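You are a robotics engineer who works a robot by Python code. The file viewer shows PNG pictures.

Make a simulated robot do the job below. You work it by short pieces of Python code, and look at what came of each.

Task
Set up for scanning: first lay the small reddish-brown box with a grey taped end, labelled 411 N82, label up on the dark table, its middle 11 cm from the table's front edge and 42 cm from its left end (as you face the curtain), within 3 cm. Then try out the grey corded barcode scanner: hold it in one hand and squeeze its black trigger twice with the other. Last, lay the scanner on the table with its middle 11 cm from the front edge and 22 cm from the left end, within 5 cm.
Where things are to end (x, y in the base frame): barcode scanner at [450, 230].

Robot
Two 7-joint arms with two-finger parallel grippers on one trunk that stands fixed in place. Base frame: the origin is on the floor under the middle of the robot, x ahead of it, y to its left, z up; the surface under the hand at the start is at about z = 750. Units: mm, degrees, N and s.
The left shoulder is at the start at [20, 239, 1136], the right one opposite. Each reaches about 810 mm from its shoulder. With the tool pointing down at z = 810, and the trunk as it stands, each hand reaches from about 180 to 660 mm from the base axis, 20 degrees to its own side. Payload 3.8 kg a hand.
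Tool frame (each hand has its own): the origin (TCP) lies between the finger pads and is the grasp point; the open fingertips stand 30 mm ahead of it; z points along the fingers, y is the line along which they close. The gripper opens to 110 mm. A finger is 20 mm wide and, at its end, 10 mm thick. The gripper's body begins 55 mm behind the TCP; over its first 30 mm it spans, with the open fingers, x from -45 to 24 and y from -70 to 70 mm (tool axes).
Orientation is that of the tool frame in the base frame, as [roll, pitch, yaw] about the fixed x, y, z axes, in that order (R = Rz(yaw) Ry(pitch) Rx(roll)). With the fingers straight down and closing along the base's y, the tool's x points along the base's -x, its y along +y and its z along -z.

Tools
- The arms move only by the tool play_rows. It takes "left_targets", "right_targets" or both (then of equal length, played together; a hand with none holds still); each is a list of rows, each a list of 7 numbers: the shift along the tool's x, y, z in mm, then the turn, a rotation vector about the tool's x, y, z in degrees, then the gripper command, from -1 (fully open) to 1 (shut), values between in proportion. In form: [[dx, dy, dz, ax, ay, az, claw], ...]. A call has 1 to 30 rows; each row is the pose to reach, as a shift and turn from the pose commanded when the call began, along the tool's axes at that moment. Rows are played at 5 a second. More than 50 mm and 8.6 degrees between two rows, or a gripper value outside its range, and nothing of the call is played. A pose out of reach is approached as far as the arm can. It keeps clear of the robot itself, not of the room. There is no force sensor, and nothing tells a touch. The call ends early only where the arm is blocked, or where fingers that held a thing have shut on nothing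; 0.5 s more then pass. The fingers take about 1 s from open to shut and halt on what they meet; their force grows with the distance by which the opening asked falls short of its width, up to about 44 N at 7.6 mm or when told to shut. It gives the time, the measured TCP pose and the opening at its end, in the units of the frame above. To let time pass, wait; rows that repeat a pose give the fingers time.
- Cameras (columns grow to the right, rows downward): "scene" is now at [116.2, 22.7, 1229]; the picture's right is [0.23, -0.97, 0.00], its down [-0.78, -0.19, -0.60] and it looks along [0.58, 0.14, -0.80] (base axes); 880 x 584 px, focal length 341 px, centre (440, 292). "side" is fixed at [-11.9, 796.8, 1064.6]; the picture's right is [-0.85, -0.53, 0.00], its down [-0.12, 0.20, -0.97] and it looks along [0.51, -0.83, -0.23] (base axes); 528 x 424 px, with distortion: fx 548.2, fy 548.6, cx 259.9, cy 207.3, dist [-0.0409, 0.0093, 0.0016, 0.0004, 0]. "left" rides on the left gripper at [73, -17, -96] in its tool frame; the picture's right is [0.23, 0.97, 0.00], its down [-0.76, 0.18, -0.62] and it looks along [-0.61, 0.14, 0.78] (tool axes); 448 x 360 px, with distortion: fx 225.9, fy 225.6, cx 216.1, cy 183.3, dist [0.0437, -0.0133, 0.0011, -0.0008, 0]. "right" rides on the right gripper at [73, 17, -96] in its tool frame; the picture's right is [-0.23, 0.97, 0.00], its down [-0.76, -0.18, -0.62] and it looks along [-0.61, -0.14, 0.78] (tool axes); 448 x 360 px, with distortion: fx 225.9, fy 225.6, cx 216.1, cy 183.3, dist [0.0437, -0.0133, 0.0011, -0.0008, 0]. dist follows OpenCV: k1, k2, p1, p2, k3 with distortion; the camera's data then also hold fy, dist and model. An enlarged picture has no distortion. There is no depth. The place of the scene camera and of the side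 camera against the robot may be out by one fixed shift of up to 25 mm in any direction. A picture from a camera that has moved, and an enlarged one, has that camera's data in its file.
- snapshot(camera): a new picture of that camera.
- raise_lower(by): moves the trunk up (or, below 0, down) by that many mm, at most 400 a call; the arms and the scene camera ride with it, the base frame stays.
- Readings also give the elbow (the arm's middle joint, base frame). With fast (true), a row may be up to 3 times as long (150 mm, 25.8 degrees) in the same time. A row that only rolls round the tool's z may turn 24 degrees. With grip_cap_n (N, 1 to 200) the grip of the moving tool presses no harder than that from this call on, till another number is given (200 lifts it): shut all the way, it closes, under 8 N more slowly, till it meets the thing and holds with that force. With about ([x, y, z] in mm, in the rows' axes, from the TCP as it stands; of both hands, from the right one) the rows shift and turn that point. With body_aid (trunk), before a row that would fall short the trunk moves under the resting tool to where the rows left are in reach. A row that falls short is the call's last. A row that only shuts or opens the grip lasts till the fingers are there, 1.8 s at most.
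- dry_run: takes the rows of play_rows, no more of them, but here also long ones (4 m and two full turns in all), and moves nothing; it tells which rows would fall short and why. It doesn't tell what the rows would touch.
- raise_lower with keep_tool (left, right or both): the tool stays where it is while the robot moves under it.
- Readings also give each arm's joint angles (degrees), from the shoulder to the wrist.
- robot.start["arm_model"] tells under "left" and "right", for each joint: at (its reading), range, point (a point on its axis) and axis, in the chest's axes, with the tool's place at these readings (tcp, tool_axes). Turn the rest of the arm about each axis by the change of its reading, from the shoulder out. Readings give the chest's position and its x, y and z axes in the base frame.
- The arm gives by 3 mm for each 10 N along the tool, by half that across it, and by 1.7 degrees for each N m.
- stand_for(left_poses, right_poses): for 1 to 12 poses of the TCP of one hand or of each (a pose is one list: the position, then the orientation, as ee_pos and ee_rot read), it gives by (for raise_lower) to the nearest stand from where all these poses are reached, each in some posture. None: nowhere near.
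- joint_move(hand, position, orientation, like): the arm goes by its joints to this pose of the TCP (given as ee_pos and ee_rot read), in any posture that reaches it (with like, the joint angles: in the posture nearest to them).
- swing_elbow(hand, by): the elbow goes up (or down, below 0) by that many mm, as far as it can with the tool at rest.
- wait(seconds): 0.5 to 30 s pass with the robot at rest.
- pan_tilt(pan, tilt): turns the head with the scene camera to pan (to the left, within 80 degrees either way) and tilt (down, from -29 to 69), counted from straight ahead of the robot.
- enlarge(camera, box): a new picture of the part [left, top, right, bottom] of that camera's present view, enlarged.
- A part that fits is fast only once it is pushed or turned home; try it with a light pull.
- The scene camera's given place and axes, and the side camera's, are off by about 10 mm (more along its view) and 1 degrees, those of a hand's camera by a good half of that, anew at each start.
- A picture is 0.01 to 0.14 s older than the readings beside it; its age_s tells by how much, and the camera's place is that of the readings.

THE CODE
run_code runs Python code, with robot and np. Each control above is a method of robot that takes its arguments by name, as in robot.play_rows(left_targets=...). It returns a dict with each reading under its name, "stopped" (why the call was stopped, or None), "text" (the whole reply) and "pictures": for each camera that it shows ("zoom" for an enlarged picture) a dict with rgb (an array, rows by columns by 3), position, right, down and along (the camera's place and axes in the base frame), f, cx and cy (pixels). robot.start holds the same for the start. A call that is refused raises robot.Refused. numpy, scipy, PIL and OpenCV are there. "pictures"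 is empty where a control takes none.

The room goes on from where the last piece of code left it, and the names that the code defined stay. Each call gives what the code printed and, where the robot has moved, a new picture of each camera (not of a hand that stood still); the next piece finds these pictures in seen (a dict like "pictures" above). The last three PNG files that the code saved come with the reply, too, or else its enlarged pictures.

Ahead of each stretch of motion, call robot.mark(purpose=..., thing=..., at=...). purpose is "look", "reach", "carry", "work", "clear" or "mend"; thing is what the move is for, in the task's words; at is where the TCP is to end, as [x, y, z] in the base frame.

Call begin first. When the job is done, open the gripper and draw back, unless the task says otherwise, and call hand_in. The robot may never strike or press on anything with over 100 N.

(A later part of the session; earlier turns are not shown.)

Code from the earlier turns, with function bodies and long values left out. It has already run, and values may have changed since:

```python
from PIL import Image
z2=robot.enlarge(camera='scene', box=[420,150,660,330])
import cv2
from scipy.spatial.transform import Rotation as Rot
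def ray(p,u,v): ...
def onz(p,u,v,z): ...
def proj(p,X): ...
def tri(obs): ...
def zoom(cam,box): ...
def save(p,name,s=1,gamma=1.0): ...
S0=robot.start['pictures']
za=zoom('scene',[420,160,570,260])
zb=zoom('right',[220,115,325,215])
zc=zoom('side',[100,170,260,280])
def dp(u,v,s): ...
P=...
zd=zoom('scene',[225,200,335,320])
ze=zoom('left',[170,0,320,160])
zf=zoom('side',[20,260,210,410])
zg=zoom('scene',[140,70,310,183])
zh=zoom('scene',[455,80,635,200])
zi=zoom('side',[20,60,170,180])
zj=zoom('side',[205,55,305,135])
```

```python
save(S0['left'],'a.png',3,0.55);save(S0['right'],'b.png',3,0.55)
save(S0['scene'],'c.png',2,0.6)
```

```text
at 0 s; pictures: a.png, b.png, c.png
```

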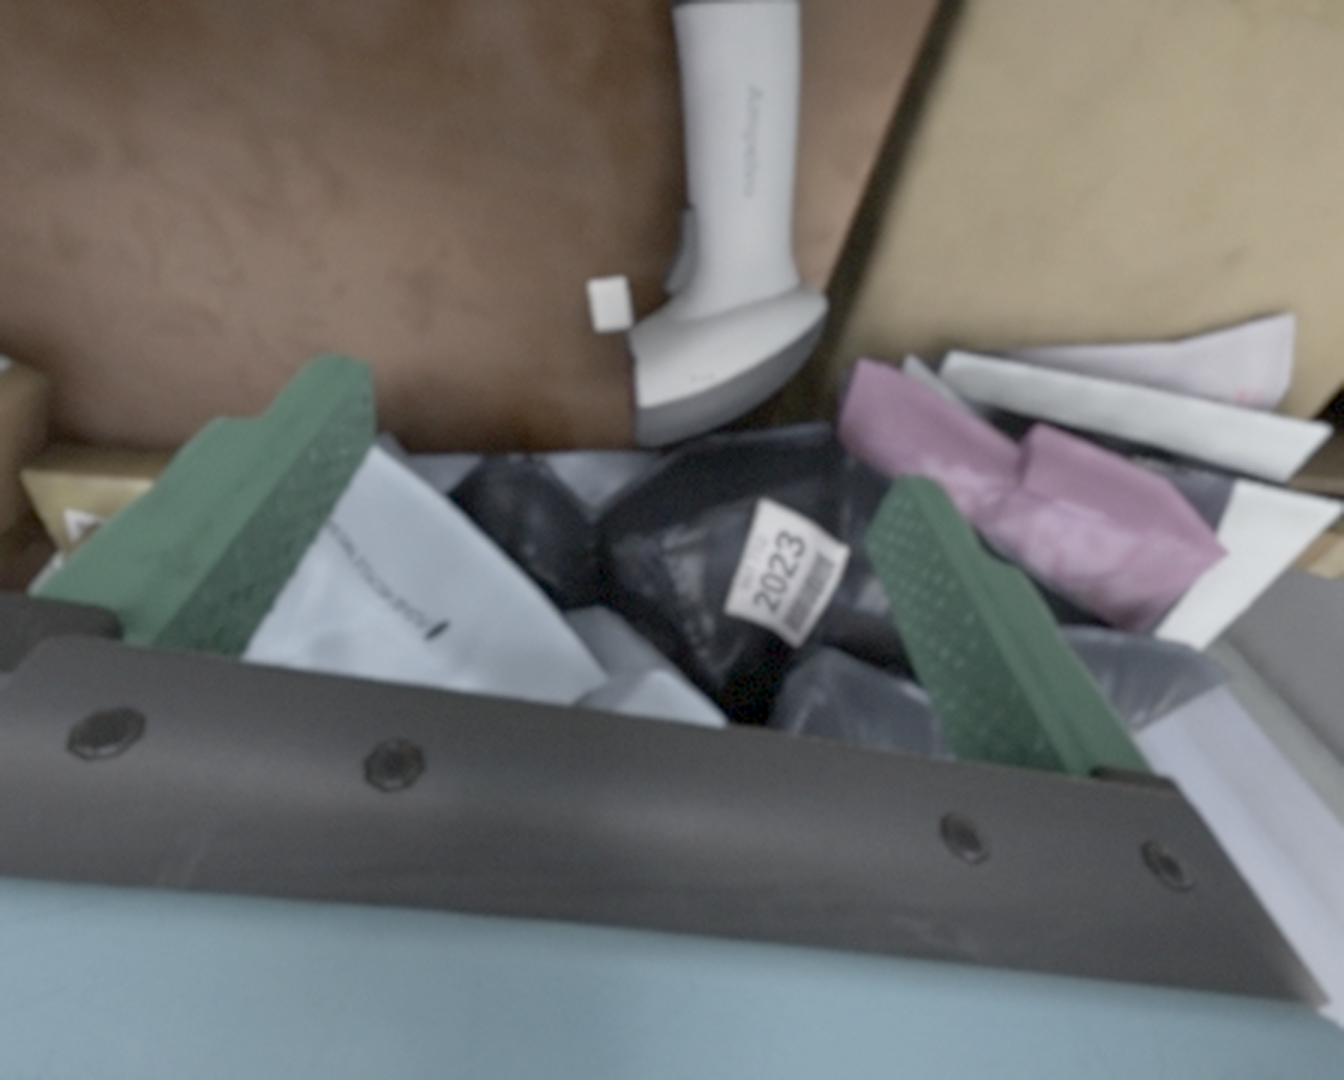

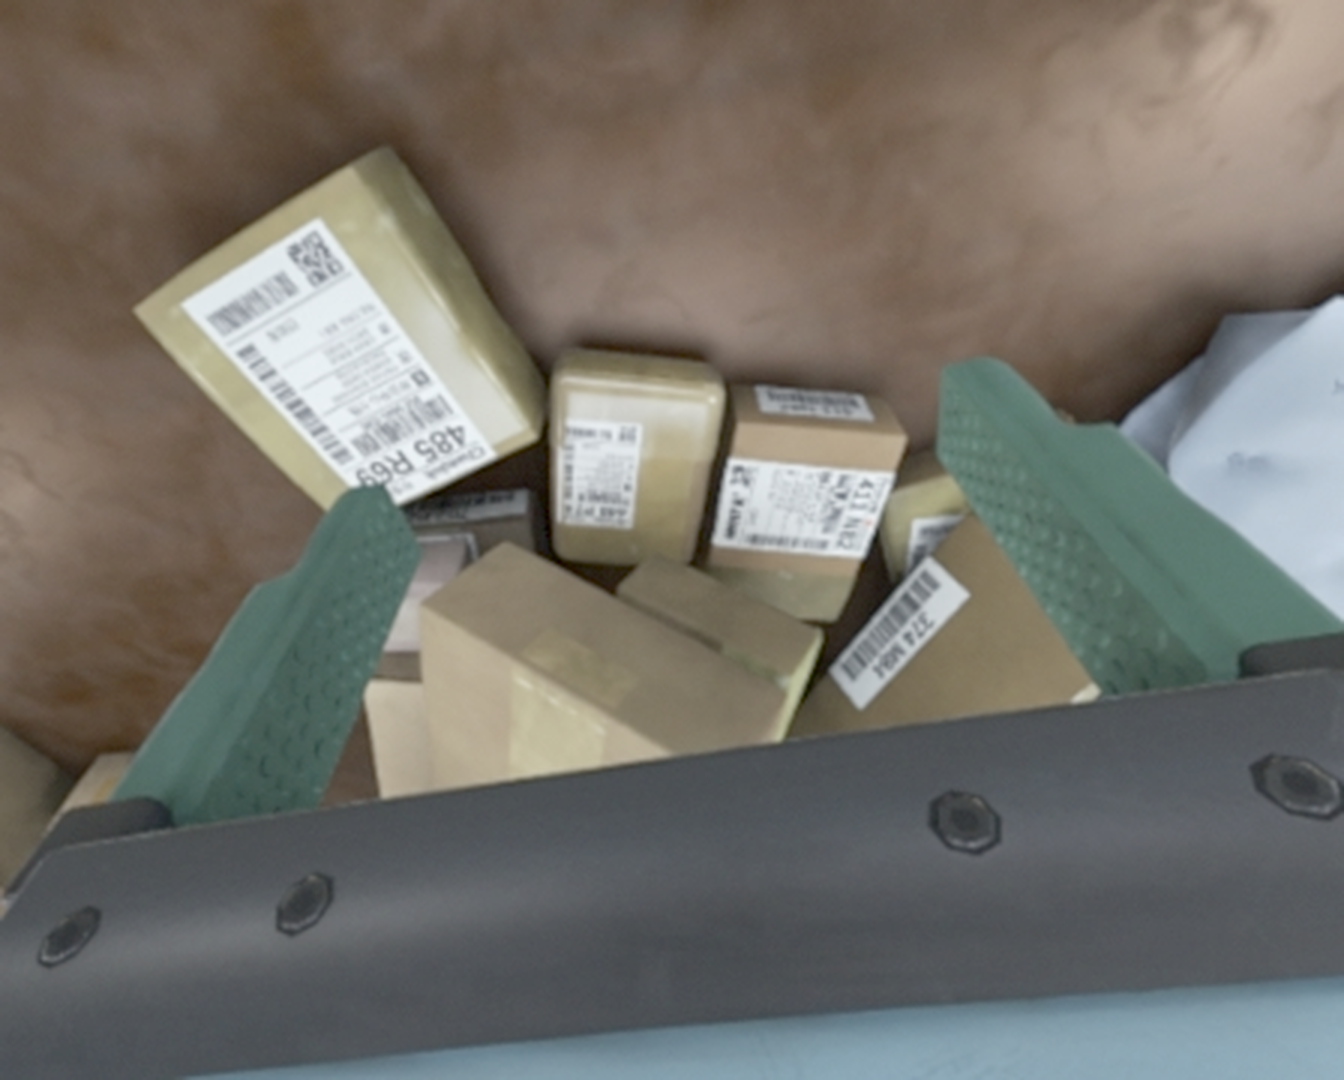

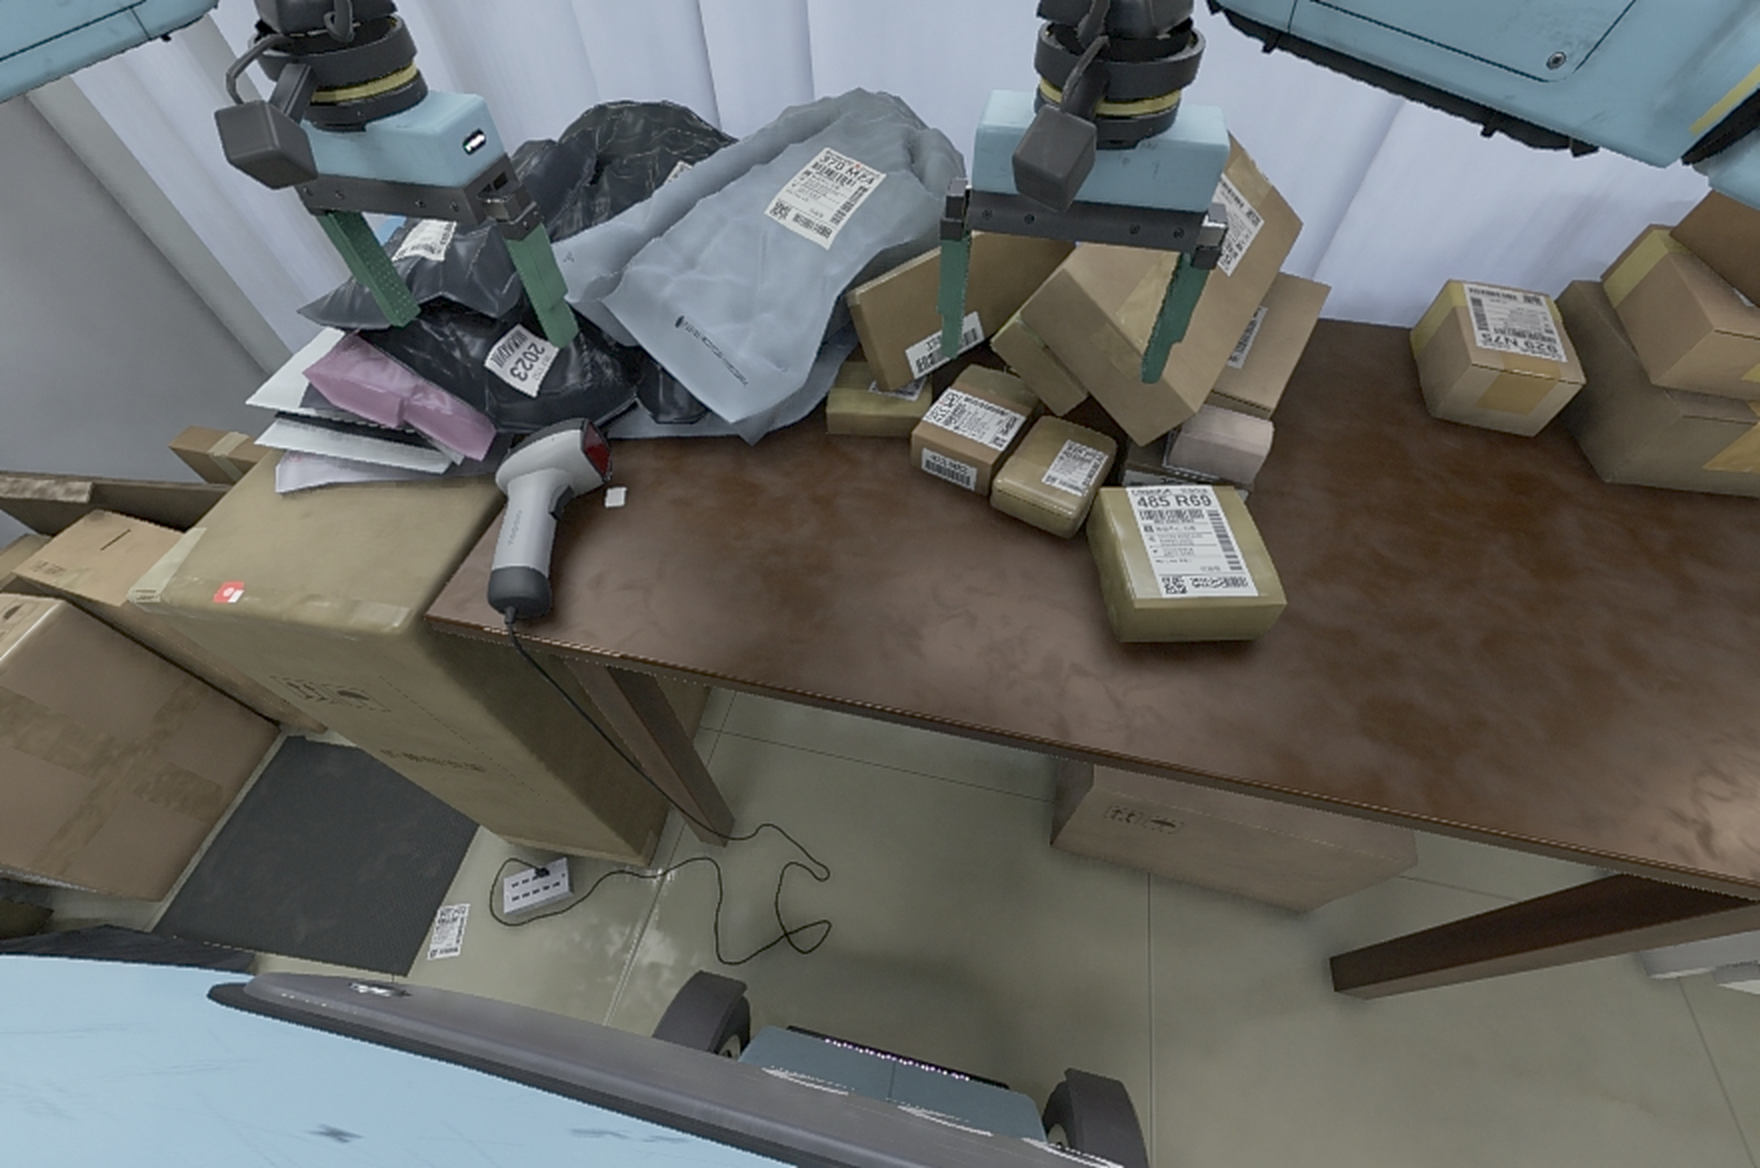

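```python
from scipy.optimize import least_squares
def Rm(rpy): return Rot.from_euler('xyz',rpy,degrees=True).as_matrix()
st=robot.start
T0={h:(np.array(st[h+'_ee_pos'],float),Rm(st[h+'_ee_rot'])) for h in('left','right')}
OBS=[] # (cam, pic, uv, key, sigma in native px)
def add(cam,p,s,d,sig=0.4,off=0):
    for k,(u,v) in d.items(): OBS.append((cam,p,dp(u-off,v,s),k,sig))
def H(h,d,T=None): return {('H',k,id_(T or T0[h])):v for k,v in d.items()}
TT=[]
def id_(T):
    for i,t in enumerate(TT):
        if t is T: return i
    TT.append(T); return len(TT)-1
add('scene',zg,1.5,H('left',dict(s1=(109,198),s2=(235,212),s3=(546,246),s4=(678,260))),0.3)
add('scene',zg,1.5,H('left',dict(pn=(480,722),pf=(545,663),mn=(1057,801))),0.7)
add('scene',zh,1.5,H('right',dict(s1=(285,198),s2=(438,214),s3=(822,252),s4=(984,268))),0.3)
add('scene',zh,1.5,H('right',dict(pn=(172,724),mn=(846,812))),0.7)
add('side',zi,1.8,H('left',dict(s1=(336,149),s2=(436,146),s3=(659,141),s4=(741,139))),0.3)
add('side',zi,1.8,H('left',dict(mn=(752,637),mf=(681,630),pn=(278,730))),0.7)
add('side',zj,1.8,H('right',dict(s1=(1383,146),s2=(1447,146),s3=(1596,146),s4=(1654,146))),0.3,950.4)
add('side',zj,1.8,H('right',dict(mn=(1617,658),mf=(1525,654),pn=(1287,711))),0.7,950.4)
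add('left',S0['left'],3,H('left',dict(s4=(106,733),s3=(394,764),s2=(964,838),s1=(1167,865))),0.8)
add('left',S0['left'],3,H('left',dict(mn=(368,364),mf=(377,440),pn=(900,478),pf=(866,540))),1.8)
add('right',S0['right'],3,H('right',dict(s4=(69,936),s3=(304,903),s2=(965,822),s1=(1298,786))),0.8)
add('right',S0['right'],3,H('right',dict(mn=(385,487),mf=(421,545),pn=(942,369),pf=(939,455))),1.8)
for k,(a,b,c) in P.items():
    sg=0.3 if k[0] in 'LF' else 0.8
    add('scene',za,1.5,{k:a},sg);add('right',zb,2,{k:b},sg);add('side',zc,2,{k:c},sg)
add('scene',zd,1.5,dict(k1=(835,327),k2=(898,321),k3=(891,382),k4=(827,389),d1=(603,150),d2=(619,147),d3=(635,145),o=(512,412),pink=(375,220),w1=(230,267),w2=(294,237),scr=(384,834),boot=(474,815)),0.3)
add('left',ze,2.5,dict(k4=(351,511),k3=(284,519),k2=(299,610),k1=(363,602),d1=(517,697),d2=(498,699),d3=(481,701),o=(587,350),pink=(799,666),w1=(970,654),w2=(890,659)),0.3)
add('side',zf,2,dict(d1=(230,154),d2=(241,144),d3=(252,136),o=(466,319),scr=(822,626),boot=(919,477)),0.3)
add('scene',zd,1.5,dict(tc=(170,785)),0.8);add('side',zf,2,dict(tc=(607,768)),0.8)
add('scene',z2['pictures']['zoom'],1,dict(r1=(573,482),r2=(728,479),r3=(515,304)),0.4)
add('right',S0['right'],3,dict(r1=(319,217),r2=(181,303),r3=(497,459)),0.7)
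add('scene',za,1.5,dict(m1=(292,133),m2=(333,259),m3=(632,83)),0.3)
add('right',zb,2,dict(m1=(806,594),m2=(714,503)),0.3);add('right',S0['right'],3,dict(m3=(829,668)),0.7)
add('scene',zg,1.5,dict(y1=(929,717)),0.3);add('left',S0['left'],3,dict(y1=(797,647)),0.7)
CAMS=['scene','side','left','right']
def corr(p,c):
    A=np.c_[p['right'],p['down'],p['along']]
    U,_,Vt=np.linalg.svd(A);A=U@Vt
    q=dict(p);q['position']=np.array(p['position'])+A@c[:3]
    A2=A@Rot.from_rotvec(np.radians(c[3:6])).as_matrix()
    q['right'],q['down'],q['along']=A2.T
    return q
def BA(verbose=True):
    global CAL,W,SC,ZT
    keys=sorted({o[3] for o in OBS if not isinstance(o[3],tuple)})
    X0=[tri([(o[1],*o[2]) for o in OBS if o[3]==k])[0] for k in keys]
    x0=np.r_[np.zeros(24),[22,45,25,-62],750,np.zeros(3*len(TT)),np.ravel(X0)]
    n0=29+3*len(TT)
    f0={'scene':341,'side':548,'left':226,'right':226}
    def res(x):
        cal={c:x[6*i:6*i+6] for i,c in enumerate(CAMS)}
        xs,y1,y2,zs=x[24:28]
        tp=dict(s1=(xs,y1,zs),s2=(xs,y2,zs),s3=(xs,-y2,zs),s4=(xs,-y1,zs),pn=(10,55,30),pf=(-10,55,30),mn=(10,-55,30),mf=(-10,-55,30))
        dT=x[29:n0].reshape(-1,3)
        Wp=dict(zip(keys,x[n0:].reshape(-1,3)))
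        r=[]
        for cam,p,uv,k,sig in OBS:
            if isinstance(k,tuple):
                t,R=TT[k[2]];X=t+R@np.array(tp[k[1]])+(dT[k[2]] if cam in('scene','side') else 0)
            else: X=Wp[k]
            r+=list((proj(corr(p,cal[cam]),X)[0]-uv)/(p['f']/f0[cam])/sig)
        for c in CAMS:
            s=[15,15,20,1,1,1] if c in('scene','side') else [5,5,7,.6,.6,.6]
            r+=list(cal[c]/s)
        r+=list(dT.ravel()/0.5)
        for k in('k1','k2','k3','k4'): r.append((Wp[k][2]-x[28])/0.5)
        for k in('bnl','bnr'): r.append((Wp[k][2]-1-x[28])/1.5)
        r.append((Wp['tc'][2]+1-x[28])/1.5)
        return np.array(r)
    s=least_squares(res,x0,loss='soft_l1')
    x=s.x;CAL={c:x[6*i:6*i+6] for i,c in enumerate(CAMS)};W=dict(zip(keys,x[n0:].reshape(-1,3)));SC=x[24:28];ZT=x[28]
    r=res(x)
    print('rms',np.sqrt(np.mean(r**2)),'screw',SC.round(1),'table',ZT)
    for c in CAMS: print(c,CAL[c].round(2))
    for i,o in enumerate(OBS):
        if np.hypot(*r[2*i:2*i+2])>2.5: print('  out',o[0],o[3],r[2*i:2*i+2].round(1))
    if verbose:
        for k in keys: print(k,W[k].round(1))
BA()
```

```text
rms 0.41041857554407923 screw [ 23.1  45.9  25.2 -63.9] table 749.8148352109635
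scene [13.76 10.66  0.17 -0.29  0.22  0.82]
side [10.04  3.97  6.   -0.65  0.25  0.07]
left [ 0.69 -0.6  -2.12 -0.3   0.05  0.04]
right [-1.72 -1.83  6.44  0.54  0.64 -0.23]
F1 [592.5  75.6 781.1]
F2 [575.3  22.3 781. ]
F3 [574.7  22.7 754.8]
F4 [592.4  75.8 755.2]
L1 [618.   82.  793.6]
L2 [667.7  64.3 794.1]
L3 [641.1 -13.5 793.1]
L4 [590.9   3.3 793.3]
bnl [598.1  87.9 751.2]
bnr [572.5   9.2 751. ]
boot [337.7 365.2 765.7]
d1 [495.  400.1 813.4]
d2 [496.2 396.1 814. ]
d3 [497.3 392.4 814.4]
k1 [505.4 366.5 749.8]
k2 [511.  350.9 749.8]
k3 [489.5 343.1 749.9]
k4 [483.9 358.7 749.8]
m1 [682.9 111.3 820.7]
m2 [675.3  99.8 794.6]
m3 [743.7  40.8 803.4]
o [429.6 397.3 790.4]
pink [483.3 468.1 787.6]
r1 [ 447.1 -133.   801.8]
r2 [ 464.5 -203.4  801.5]
r3 [ 562.  -106.6  798.7]
scr [337.3 396.1 748.3]
tc [338.8 452.  748.3]
tfl [714.5  47.4 792.3]
tnl [599.3  87.8 792.4]
tnr [573.3   9.9 791.8]
w1 [477.7 517.7 766.3]
w2 [478.7 491.3 781.4]
y1 [609.7 475.5 845.4]
at 0 s; pictures: none, as the robot has not moved
```

```python
def C(cam,p): return corr(p,CAL[cam])
Za,Zb,Zc=C('scene',za),C('right',zb),C('side',zc)
def t3(a=None,b=None,c=None):
    o=[]
    if a:o.append((Za,*dp(*a,1.5)))
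    if b:o.append((Zb,*dp(*b,2)))
    if c:o.append((Zc,*dp(*c,2)))
    return tri(o)
print('448 label', t3((1001,528),None,(705,329)), t3((887,706),(29,189),(822,371)))
print('448 slit', t3((691,743),(198,87),(780,432)))
print('lean low corner', t3((966,421),(62,500),(718,150)))
print('lean top corner', t3((772,8),None,(488,24)), t3((666,102),(455,690),(437,137)))
print('lean lowest', t3((1098,322),None,(672,256)))
print('yellow corner', t3(None,(590,362),(357,461)), onz(Zc,*dp(365,556,2),750),onz(Zc,*dp(135,667,2),750))
def ortho(p,z,x0,x1,y0,y1,s=5,g=0.6,grid=20):
    xs=np.arange(x1,x0,-1/s);ys=np.arange(y1,y0,-1/s)
    X,Y=np.meshgrid(xs,ys,indexing='ij')
    Pw=np.c_[X.ravel(),Y.ravel(),np.full(X.size,z)]-p['position']
    a=Pw@p['right'];b=Pw@p['down'];c=Pw@p['along'];x=a/c;y=b/c
    if 'dist' in p:
        k1,k2,p1,p2,k3=p['dist'];r2=x*x+y*y;q=1+k1*r2+k2*r2*r2
        x,y=x*q+2*p1*x*y+p2*(r2+2*x*x),y*q+p1*(r2+2*y*y)+2*p2*x*y
    u=x*p['f']+p['cx'];v=y*p.get('fy',p['f'])+p['cy']
    im=cv2.remap(p['rgb'],u.reshape(X.shape).astype('f4'),v.reshape(X.shape).astype('f4'),cv2.INTER_CUBIC)
    im=np.ascontiguousarray((255*(im/255.)**g).astype(np.uint8))
    for gx in range(int(np.ceil(x0/grid))*grid,x1,grid):
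        for gy in range(int(np.ceil(y0/grid))*grid,y1,grid):
            cv2.drawMarker(im,(int((y1-gy)*s),int((x1-gx)*s)),(0,255,255),cv2.MARKER_CROSS,6,1)
        cv2.putText(im,str(gx),(2,int((x1-gx)*s)+4),0,0.45,(255,255,0),1)
    for gy in range(int(np.ceil(y0/grid))*grid,y1,grid): cv2.putText(im,str(gy),(int((y1-gy)*s)-12,14),0,0.45,(255,255,0),1)
    return im
save(ortho(Za,790,540,760,-100,160,4),'a.png');save(ortho(Zb,790,540,760,-100,160,4),'b.png')
zk=zoom('right',[205,118,275,198]);save(zk,'c.png',2.5,0.5)
```

```text
448 label (array([623.9, -55.6, 787.8]), [0.1, 0.1]) (array([566.4, -36.1, 787. ]), [0.1, 0.4, 0.5])
448 slit (array([555.2,   1.2, 779.6]), [0.3, 0.2, 0.1])
lean low corner (array([600. , -38.4, 843.5]), [7.9, 2.1, 6.0])
lean top corner (array([646.9,  11.1, 888.1]), [0.4, 0.4]) (array([653.4,  28.8, 859.2]), [0.6, 0.7, 1.3])
lean lowest (array([653.2, -69.6, 810.8]), [8.6, 8.6])
yellow corner (array([642.9,  77.4, 776.7]), [0.3, 0.3]) [641.33915459  78.25092703 750.        ] [629.39737789 176.59173435 750.        ]
at 0 s; pictures: a.png, b.png, c.png
```

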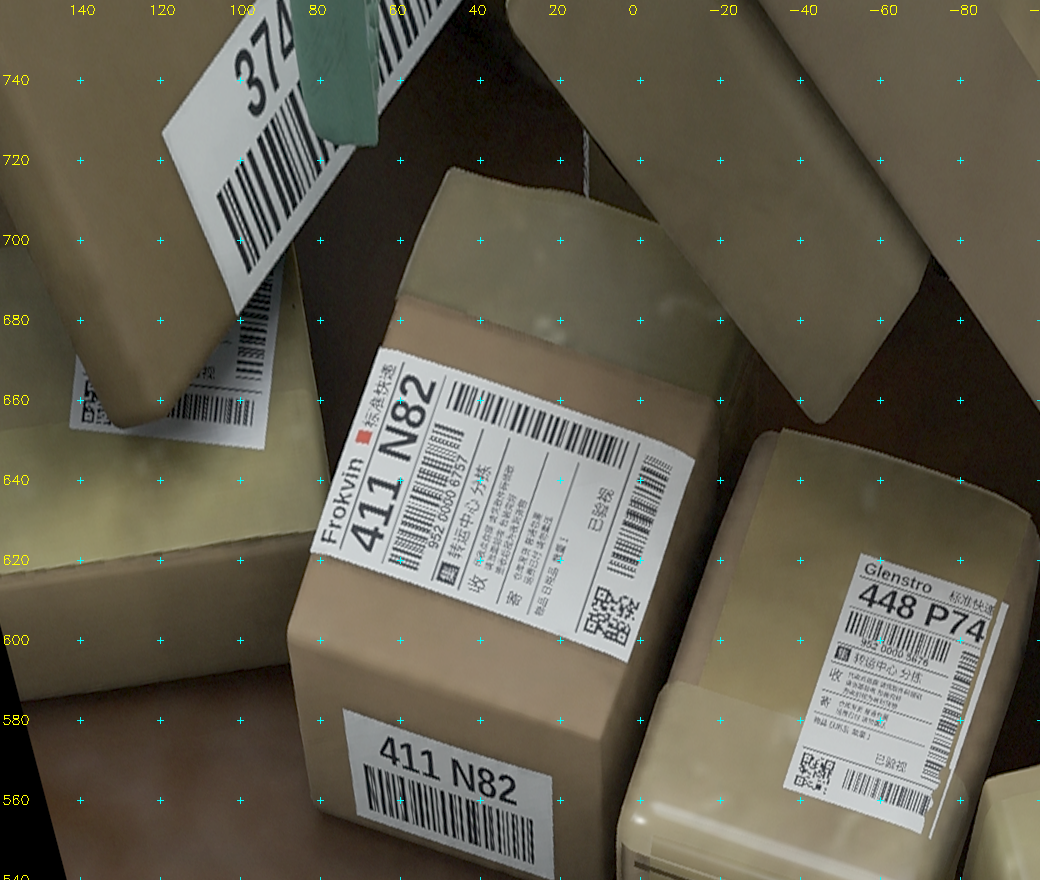

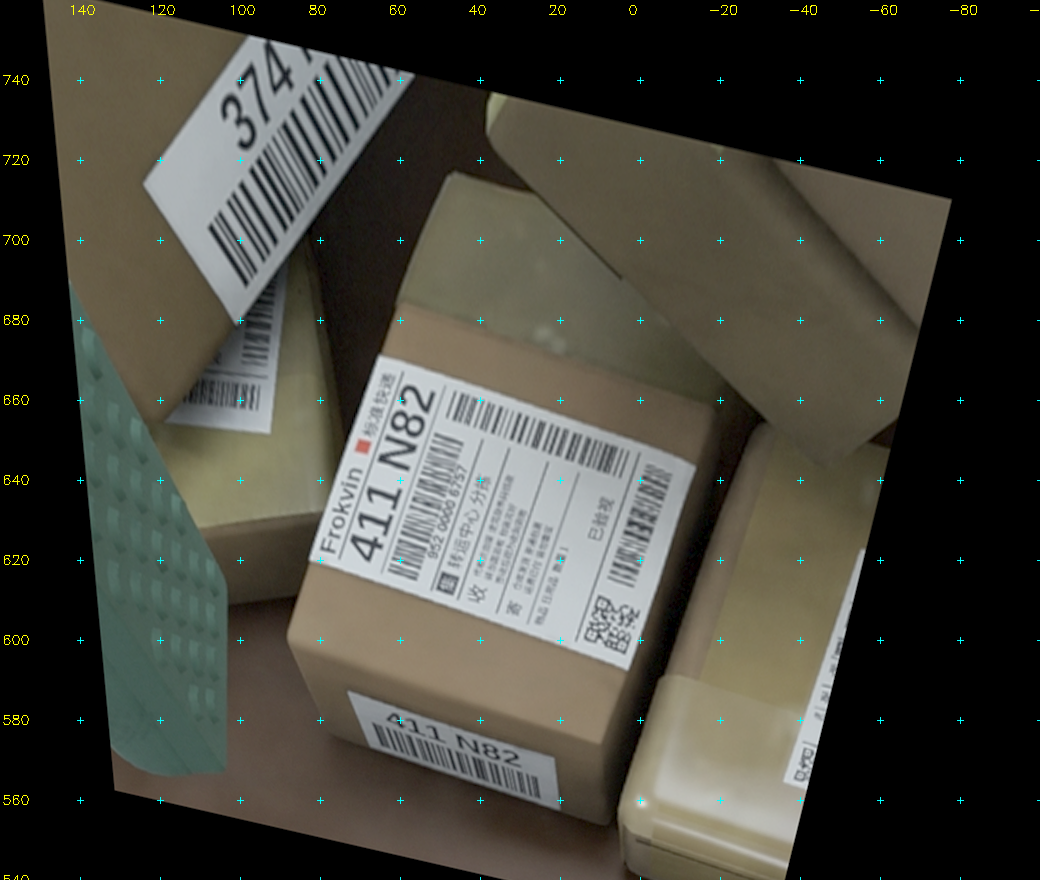

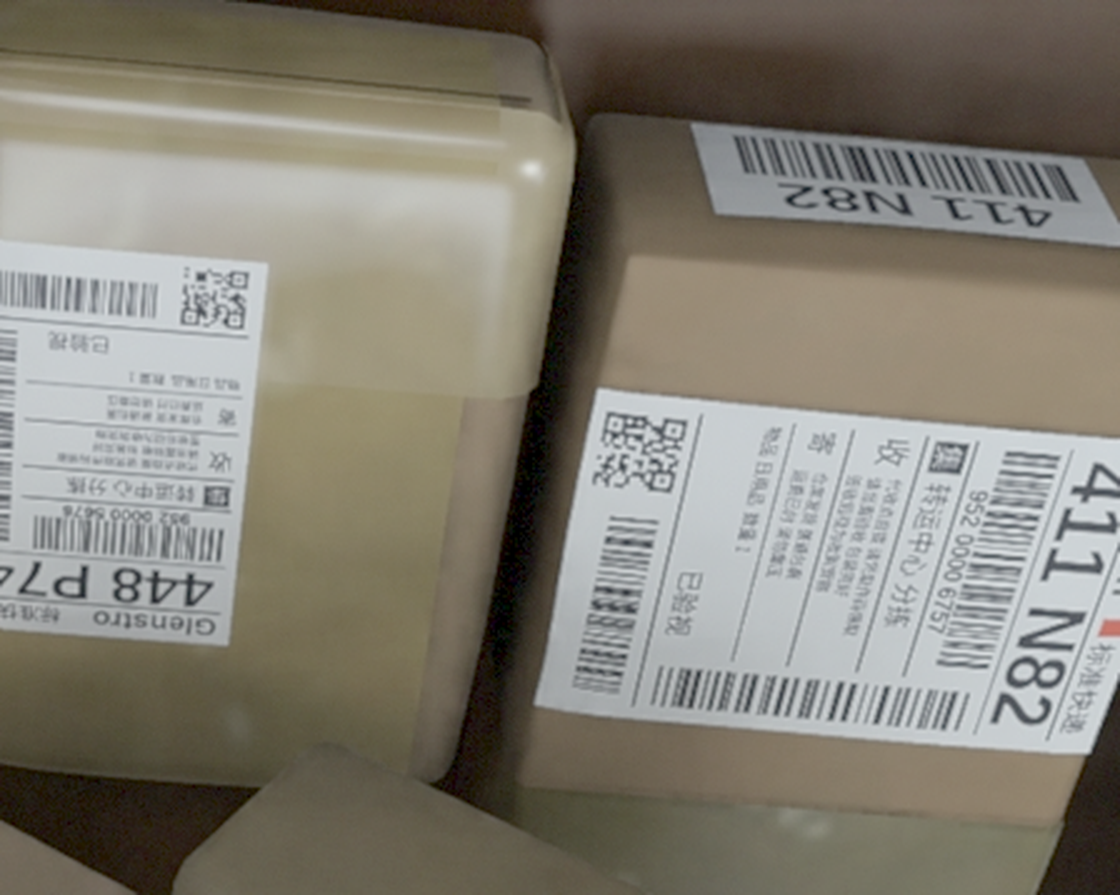

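```python
zl=zoom('scene',[480,105,650,275]);zm=zoom('side',[110,110,290,250]);zn=zoom('right',[125,110,300,260])
save(zl,'a.png',1.5,0.55);save(zm,'b.png',2,0.55);save(zn,'c.png',2.5,0.55)
ub=np.array([np.cos(np.radians(-19.2)),np.sin(np.radians(-19.2)),0]);nb=np.array([-ub[1],ub[0],0])
Ob=(W['tnl']+W['tnr'])/2;Ob[2]=750
def bx(X): X=np.array(X)-Ob; return np.array([X@ub,X@nb,X[2]]).round(1)
for k in P: print(k,bx(W[k]))
Zk=C('right',zk)
for uv in [(574,160),(556,280),(538,385),(528,400),(495,570),(458,745)]:
    print(uv,bx(onz(Zk,*dp(*uv,2.5),781)))
print(bx((555.2,1.2,779.6)),bx((642,78,777)))
```

```text
L1 [19.  41.7 43.6]
L2 [71.7 41.4 44.1]
L3 [ 72.3 -40.8  43.1]
L4 [ 19.3 -41.5  43.3]
F1 [-3.  27.3 31.1]
F2 [ -1.7 -28.7  31. ]
F3 [ -2.3 -28.5   4.8]
F4 [-3.1 27.5  5.2]
tnl [-0.6 41.1 42.4]
tnr [  0.6 -41.1  41.8]
bnl [-1.7 40.7  1.2]
bnr [ -0. -42.   1.]
tfl [121.5  40.8  42.3]
(574, 160) [ -7.  -48.5  31. ]
(556, 280) [ 10.3 -47.7  31. ]
(538, 385) [ 26.5 -47.4  31. ]
(528, 400) [ 29.  -48.3  31. ]
(495, 570) [ 57.6 -48.3  31. ]
(458, 745) [ 90.3 -48.7  31. ]
[-13.7 -55.2  29.6] [43.  45.9 27. ]
at 0 s; pictures: a.png, b.png, c.png
```

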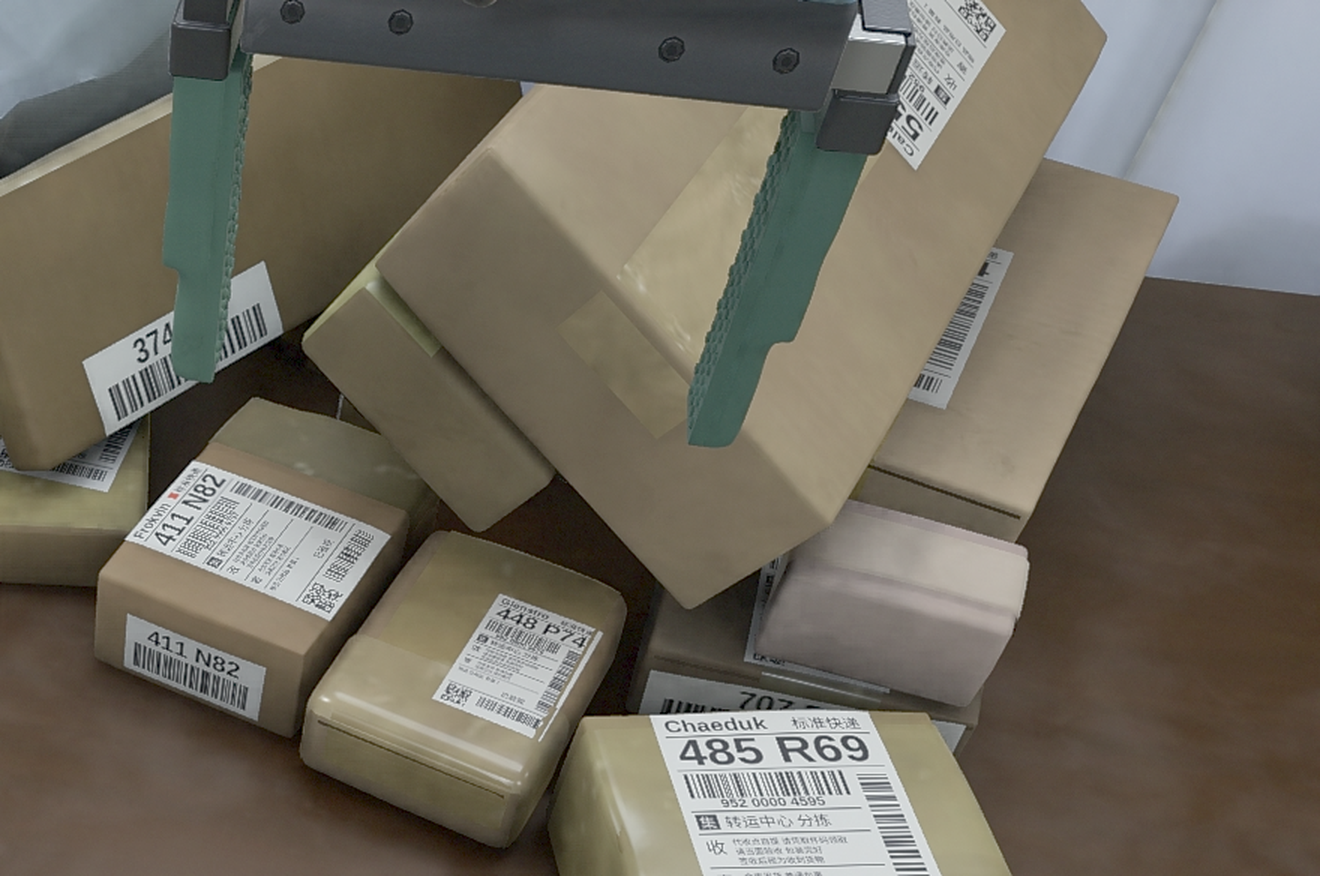

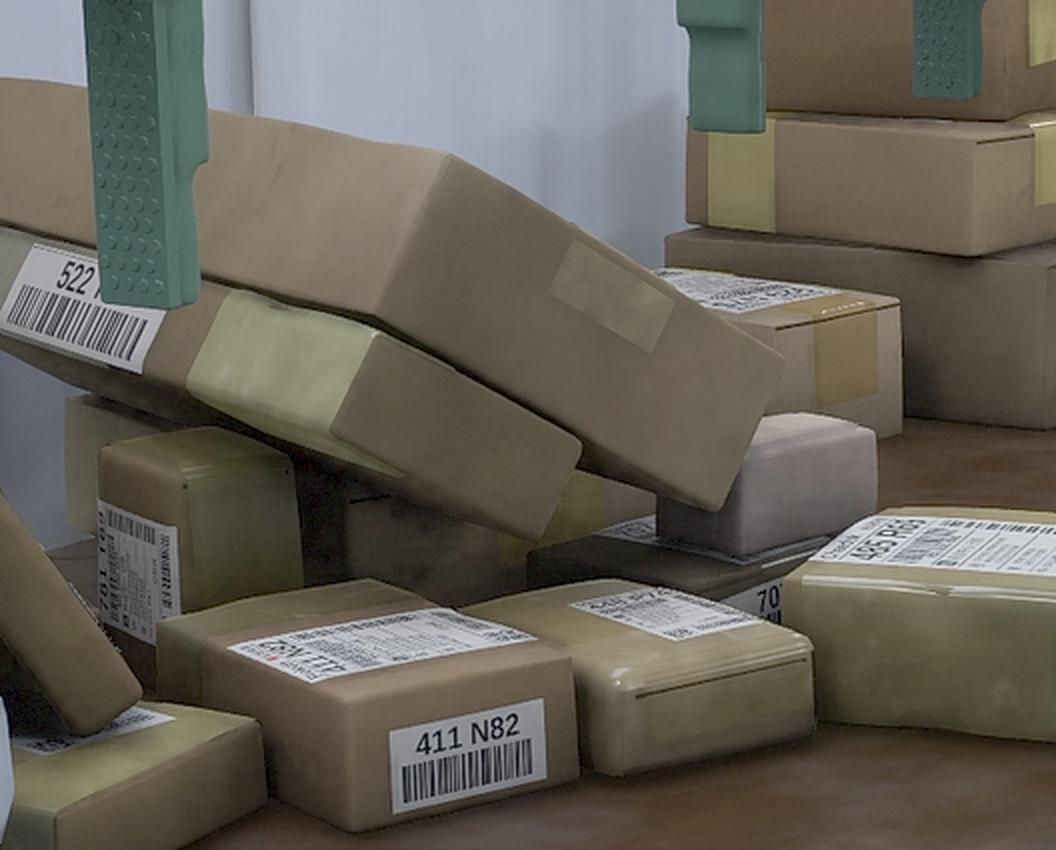

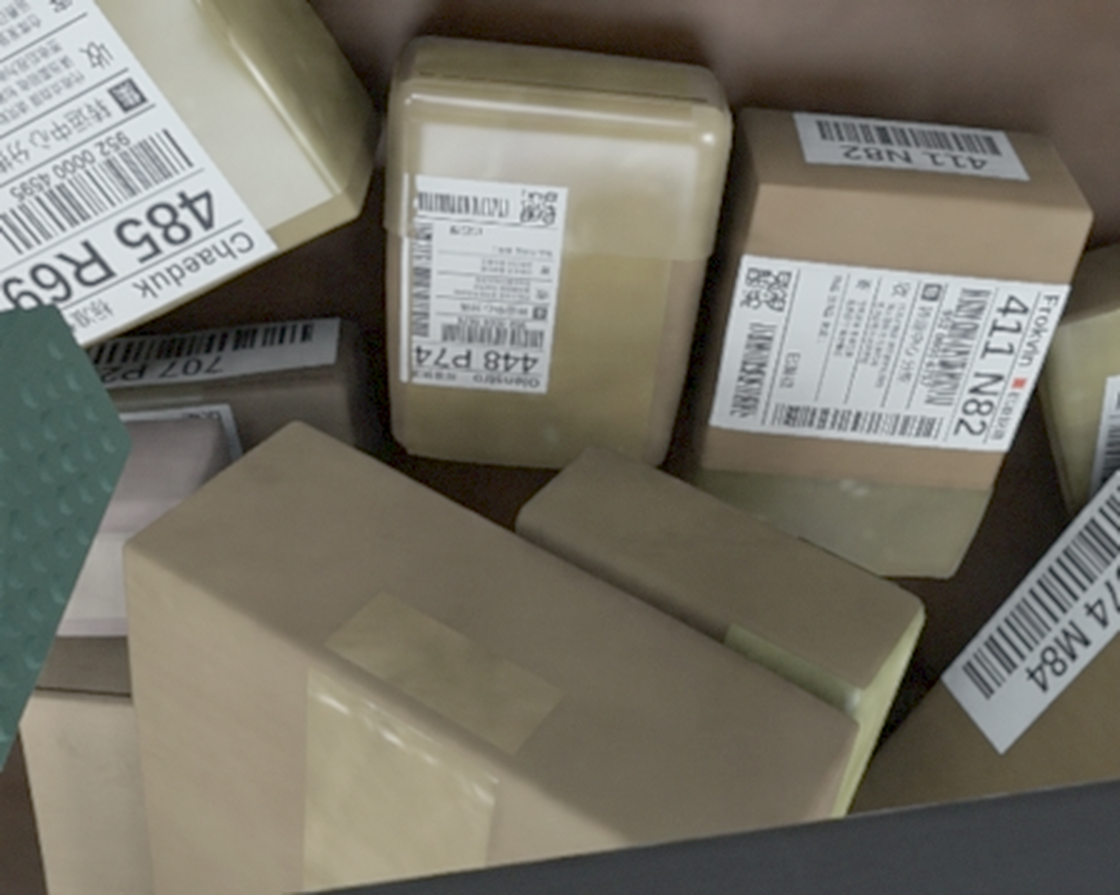

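```python
Zl,Zm,Zn=C('scene',zl),C('side',zm),C('right',zn)
def t4(a=None,b=None,c=None):
    o=[]
    if a:o.append((Zl,*dp(*a,1.5)))
    if b:o.append((Zm,*dp(*b,2)))
    if c:o.append((Zn,*dp(*c,2.5)))
    X,e=tri(o);return X,e,bx(X)
print('up A',t4((490,148),(448,153)))
print('up B',t4((377,267),(380,316),(855,722)))
print('up C',t4((688,608),(717,511),(297,423)))
print('up D',t4((830,524),(785,361),(126,547)))
print('lo A',t4((478,532),(540,541),(592,448)))
print('lo B',t4((555,472),(582,445),(517,520)))
print('lo C',t4((304,343),(330,430),(920,605)))
print('485 corner',t4((583,718),(785,576),(360,215)))
print('448 right', [bx(onz(Zn,*dp(*uv,2.5),782)) for uv in[(389,110),(386,225),(392,430)]])
print('448 front', [bx(onz(Zn,*dp(*uv,2.5),753)) for uv in[(430,37),(560,48),(700,66)]])
print('707', t4((652,671),(757,585),(335,364)))
Zd,Ze,Zf=C('scene',zd),C('left',ze),C('side',zf)
save(ortho(Ze,778,340,540,320,480,5),'a.png');save(ortho(Zd,778,320,540,320,480,5),'b.png')
def t5(a=None,b=None,c=None):
    o=[]
    if a:o.append((Zd,*dp(*a,1.5)))
    if b:o.append((Ze,*dp(*b,2.5)))
    if c:o.append((Zf,*dp(*c,2)))
    return tri(o)
print('trig top',t5((686,304),(436,540),(388,256)),t5((695,314),(428,522),(401,254)))
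print('trig bottom',t5((617,410),(485,379)),t5((635,407),(467,380)))
print('trig mid',t5((652,358),(461,455)))
print('A',t5((480,518),(597,170),(595,349)))
print('boot base',t5((485,765),None,(862,464)))
print('head corner',t5((733,108),(380,752),(268,90)))
```

```text
up A (array([639.3, -18.6, 943.1]), [0.2, 0.2], array([ 72.2, -46.2, 193.1]))
up B (array([648.5,   8.1, 894.1]), [0.6, 1.0, 0.5], array([ 72.1, -18. , 144.1]))
up C (array([ 603. , -115. ,  811.1]), [0.1, 0.1, 0.1], array([  69.6, -149.2,   61.1]))
up D (array([ 592.9, -143.6,  860.7]), [0.3, 0.2, 0.4], array([  69.5, -179.5,  110.7]))
lo A (array([626.2, -43.1, 812.3]), [0.6, 0.6, 0.6], array([ 67.9, -73.7,  62.3]))
lo B (array([621.4, -61.5, 842.9]), [1.8, 0.9, 0.9], array([ 69.4, -92.6,  92.9]))
lo C (array([653.1,  28.5, 859.7]), [0.6, 0.6, 0.1], array([ 69.8,   2.8, 109.7]))
485 corner (array([554.7, -84. , 800.3]), [0.5, 0.3, 0.7], array([  13.8, -135.8,   50.3]))
448 right [array([  -4.5, -130.8,   32. ]), array([  26.7, -130.8,   32. ]), array([  92.1, -127.5,   32. ])]
448 front [array([ -11.8, -123.7,    3. ]), array([-12.5, -90.8,   3. ]), array([-11.7, -54.7,   3. ])]
707 (array([ 592.2, -109.3,  790.3]), [0.5, 8.6, 8.2], array([  57.6, -147.4,   40.3]))
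trig top (array([474.4, 377.8, 786.2]), [0.4, 0.4, 0.2]) (array([472.1, 375.1, 785.7]), [0.3, 0.9, 1.1])
trig bottom (array([440.9, 379.6, 783.2]), [0.1, 0.1]) (array([442.1, 375.8, 783.5]), [0.2, 0.2])
trig mid (array([456.3, 378.2, 785.3]), [0.2, 0.2])
A (array([400.4, 389.9, 787.8]), [0.2, 0.1, 0.1])
boot base (array([349.5, 368.8, 767. ]), [0.1, 0.1])
head corner (array([513.7, 374. , 815.6]), [0.3, 0.6, 0.4])
at 0 s; pictures: a.png, b.png
```

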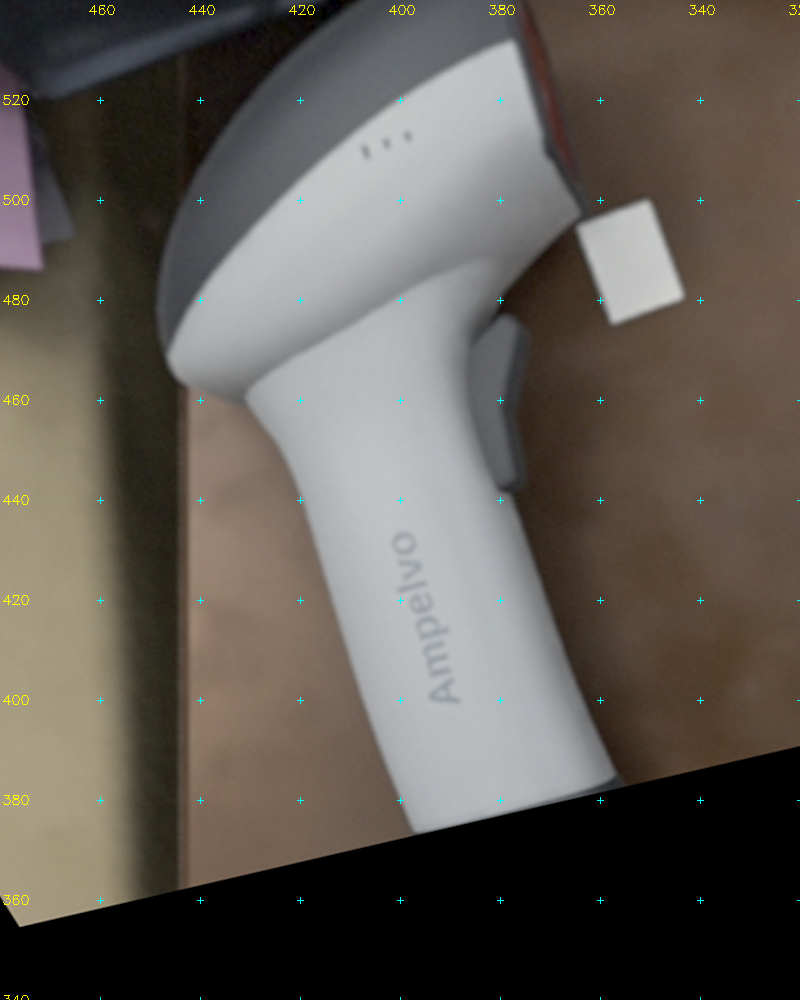

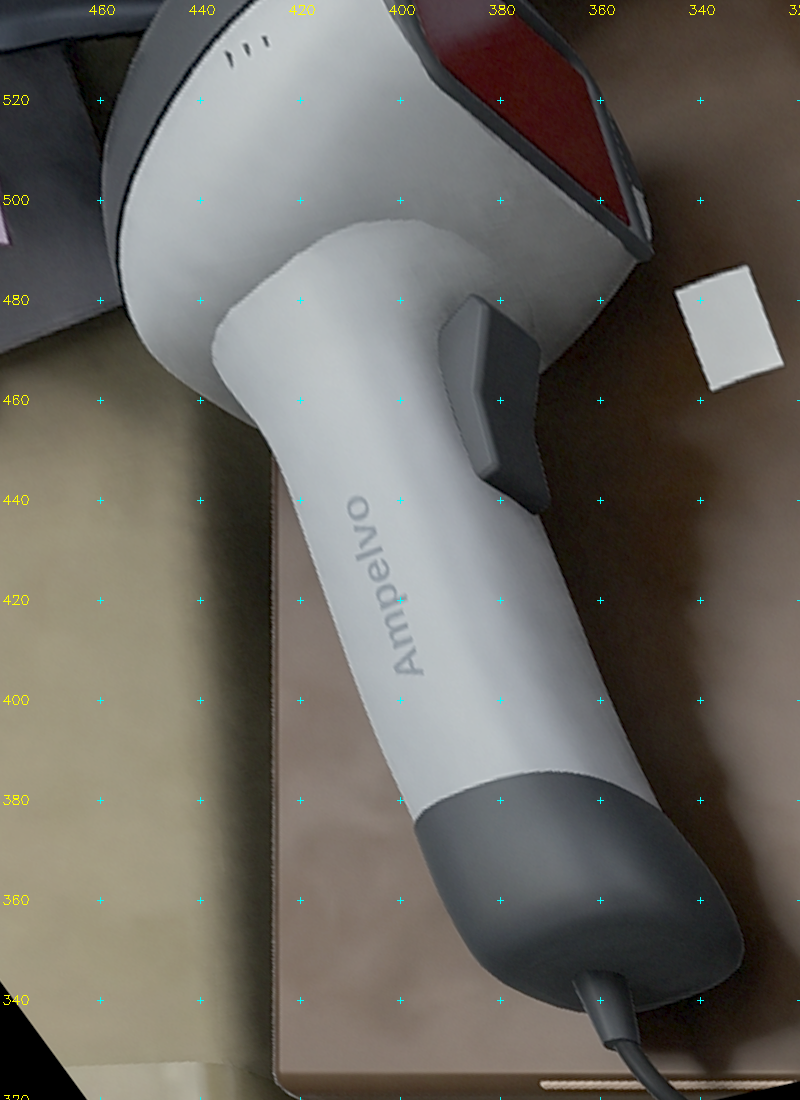

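```python
from scipy.interpolate import PchipInterpolator
from scipy.spatial.transform import Slerp
Z=np.array([0,0,1.])
CMD={h:[T0[h][0].copy(),T0[h][1].copy(),110.] for h in T0}
def frame(z,y):
    z=np.array(z,float);z/=np.linalg.norm(z);y=np.array(y,float);y-=z*(y@z);y/=np.linalg.norm(y)
    return np.c_[np.cross(y,z),y,z]
def down(head,tilt=0):
    h,t=np.radians([head,tilt]);u=np.array([np.cos(h),np.sin(h),0]);return frame(u*np.sin(t)-Z*np.cos(t),[-u[1],u[0],0])
def path(h,wps,n=None,v=32,w=6.5,start=None):
    pts=[start or CMD[h]]+[list(x) for x in wps]
    d=[max(np.linalg.norm(np.array(b[0])-a[0])/v,np.degrees(Rot.from_matrix(a[1].T@b[1]).magnitude())/w,0.3) for a,b in zip(pts,pts[1:])]
    d=[max(x,p[3]) if len(p)>3 else x for x,p in zip(d,pts[1:])]
    t=np.r_[0,np.cumsum(d)]
    n=n or int(np.ceil(t[-1]))+1
    sp=np.minimum(np.minimum(np.arange(1,n+1),np.arange(n,0,-1)),2.5);s=np.cumsum(sp)/sp.sum()*t[-1];s=np.minimum(s,t[-1])
    Pp=PchipInterpolator(t,np.array([p[0] for p in pts],float))(s)
    Rr=Slerp(t,Rot.from_matrix([p[1] for p in pts]))(s).as_matrix()
    Ww=np.interp(s,t,[p[2] for p in pts])
    return [[a,b,c] for a,b,c in zip(Pp,Rr,Ww)]
def rows(h,poses):
    p0,R0,_=CMD[h]
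    return [[float(x) for x in (*(R0.T@(p-p0)),*np.degrees(Rot.from_matrix(R0.T@R).as_rotvec()),np.clip(1-2*w/110,-1,1))] for p,R,w in poses]
LAST=None
def play(left=None,right=None,**kw):
    global LAST
    a={h+'_targets':rows(h,p) for h,p in(('left',left),('right',right)) if p}
    r=robot.play_rows(**a,**kw);LAST=r
    for h,p in(('left',left),('right',right)):
        if p:
            CMD[h]=[np.array(p[-1][0],float),p[-1][1],p[-1][2]]
            print(h,'cmd',CMD[h][0].round(1),'meas',r[h+'_ee_pos'],'roterr',np.degrees(Rot.from_matrix(CMD[h][1].T@Rm(r[h+'_ee_rot'])).as_rotvec()).round(1),'w',r[h+'_width'],'q',r[h+'_joint angles'],'elbow',r[h+'_elbow'])
    print('t',r['time'],'stopped',r['stopped'])
    if r['stopped']: print(r['text'])
    return r
def dry(left=None,right=None):
    a={h+'_targets':rows(h,p) for h,p in(('left',left),('right',right)) if p}
    print(robot.dry_run(**a)['text'])
def rpy(R): return [float(x) for x in Rot.from_matrix(R).as_euler('xyz',degrees=True)]
Rb=down(-19.2,12)
def tipb(a,n,h): return Ob+ub*a+nb*n+Z*h-30*Rb[:,2]
print(tipb(16,0,70),tipb(16,8,20))
dry(right=path('right',[(tipb(5,2,110),Rb,94),(tipb(16,2,20),Rb,94),([400,30,800],down(0,12),94)]))
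for pitch in (0,45,70,90):
    u=np.array([np.cos(np.radians(pitch)),0,np.sin(np.radians(pitch))]);f=np.array([-u[2],0,u[0]])
    RL=frame([0,-1,0],-f);RR=frame([0,1,0],f)
    c=np.array([420,100,960.])
    print('--',pitch)
    dry(left=path('left',[([408,388,790],down(19.5,5),70),([408,370,880],down(19.5,5),70),(c+[0,14,0],RL,70)],n=20),right=path('right',[([400,-30,930],down(0,12),70),(c+42*u-[0,100,0],RR,80),(c+42*u-[0,10,0],RR,80)],n=20))
```

```text
[595.52995322  45.60414393 849.34442802] [598.1608864   53.1591549  799.34442802]
right hand would fall short: row 7, 8, 9 (row 7: the arm would meet the robot's body; short by 11.0 mm and 0.0 degrees; another posture of the arm reaches the last pose; with body_aid the robot looks for a place from which the rows are in reach)
-- 0
every row is in reach
-- 45
left hand would fall short: row 16, 17, 18, 19, 20 (row 16: joint 7 at its end (1 is at the shoulder); short by 5.0 mm and 2.0 degrees; another posture of the arm reaches the last pose; with body_aid the robot looks for a place from which the rows are in reach)
right hand would fall short: row 15, 16, 17, 18, 19, 20 (row 15: joint 7 at its end (1 is at the shoulder); short by 4.0 mm and 4.0 degrees; another posture of the arm reaches the last pose; with body_aid the robot looks for a place from which the rows are in reach)
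-- 70
left hand would fall short: row 14, 15, 16, 17, 18, 19, 20 (row 14: joint 7 at its end (1 is at the shoulder); short by 6.0 mm and 4.0 degrees; another posture of the arm reaches the last pose; with body_aid the robot looks for a place from which the rows are in reach)
right hand would fall short: row 14, 15, 16, 17, 18, 19, 20 (row 14: joint 7 at its end (1 is at the shoulder); short by 3.0 mm and 4.0 degrees; another posture of the arm reaches the last pose; with body_aid the robot looks for a place from which the rows are in reach)
-- 90
left hand would fall short: row 13, 14, 15, 16, 17, 18, 19, 20 (row 13: joint 7 at its end (1 is at the shoulder); short by 8.0 mm and 4.0 degrees; another posture of the arm reaches the last pose; with body_aid the robot looks for a place from which the rows are in reach)
at 0 s; pictures: scene, side
```

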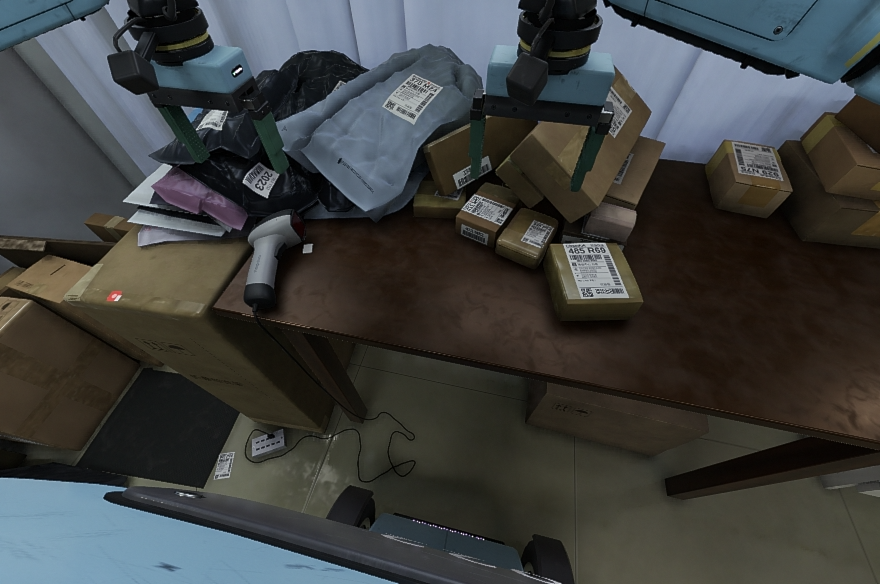

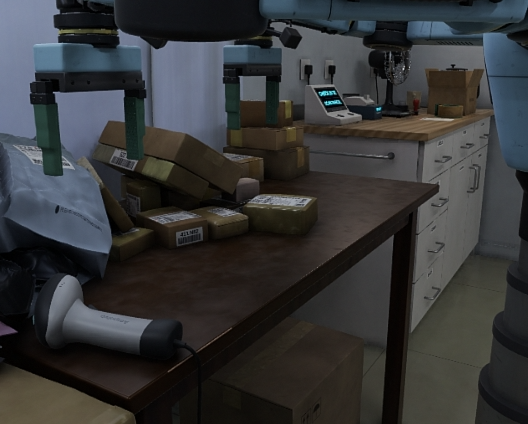

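```python
for tilt in (12,18,22,26,30,35):
    Rb=down(-19.2,tilt)
    print(tilt,robot.stand_for(right_poses=[list(map(float,tipb(20,10,18)))+rpy(Rb)])['text'])
    dry(right=path('right',[(tipb(0,2,110),Rb,94),(tipb(20,10,18),Rb,94),(tipb(-80,10,28),Rb,94),([400,30,800],down(0,tilt),94)],n=24))
```

```text
12 by: None
right hand would fall short: row 10, 11, 12, 13, 14 (row 10: joint 2 at its end (1 is at the shoulder); short by 6.0 mm and 0.0 degrees; another posture of the arm reaches the last pose; with body_aid the robot looks for a place from which the rows are in reach)
18 by: None
right hand would fall short: row 12, 13, 14 (row 12: joint 2 at its end (1 is at the shoulder); short by 17.0 mm and 0.0 degrees; another posture of the arm reaches the last pose; with body_aid the robot looks for a place from which the rows are in reach)
22 by: None
right hand would fall short: row 13 (row 13: the arm would meet the robot's body; short by 4.0 mm and 0.0 degrees; another posture of the arm reaches the last pose; with body_aid the robot looks for a place from which the rows are in reach)
26 by: None
every row is in reach
30 by: -100.0
every row is in reach
35 by: -200.0
every row is in reach
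at 0 s; pictures: scene, side
```

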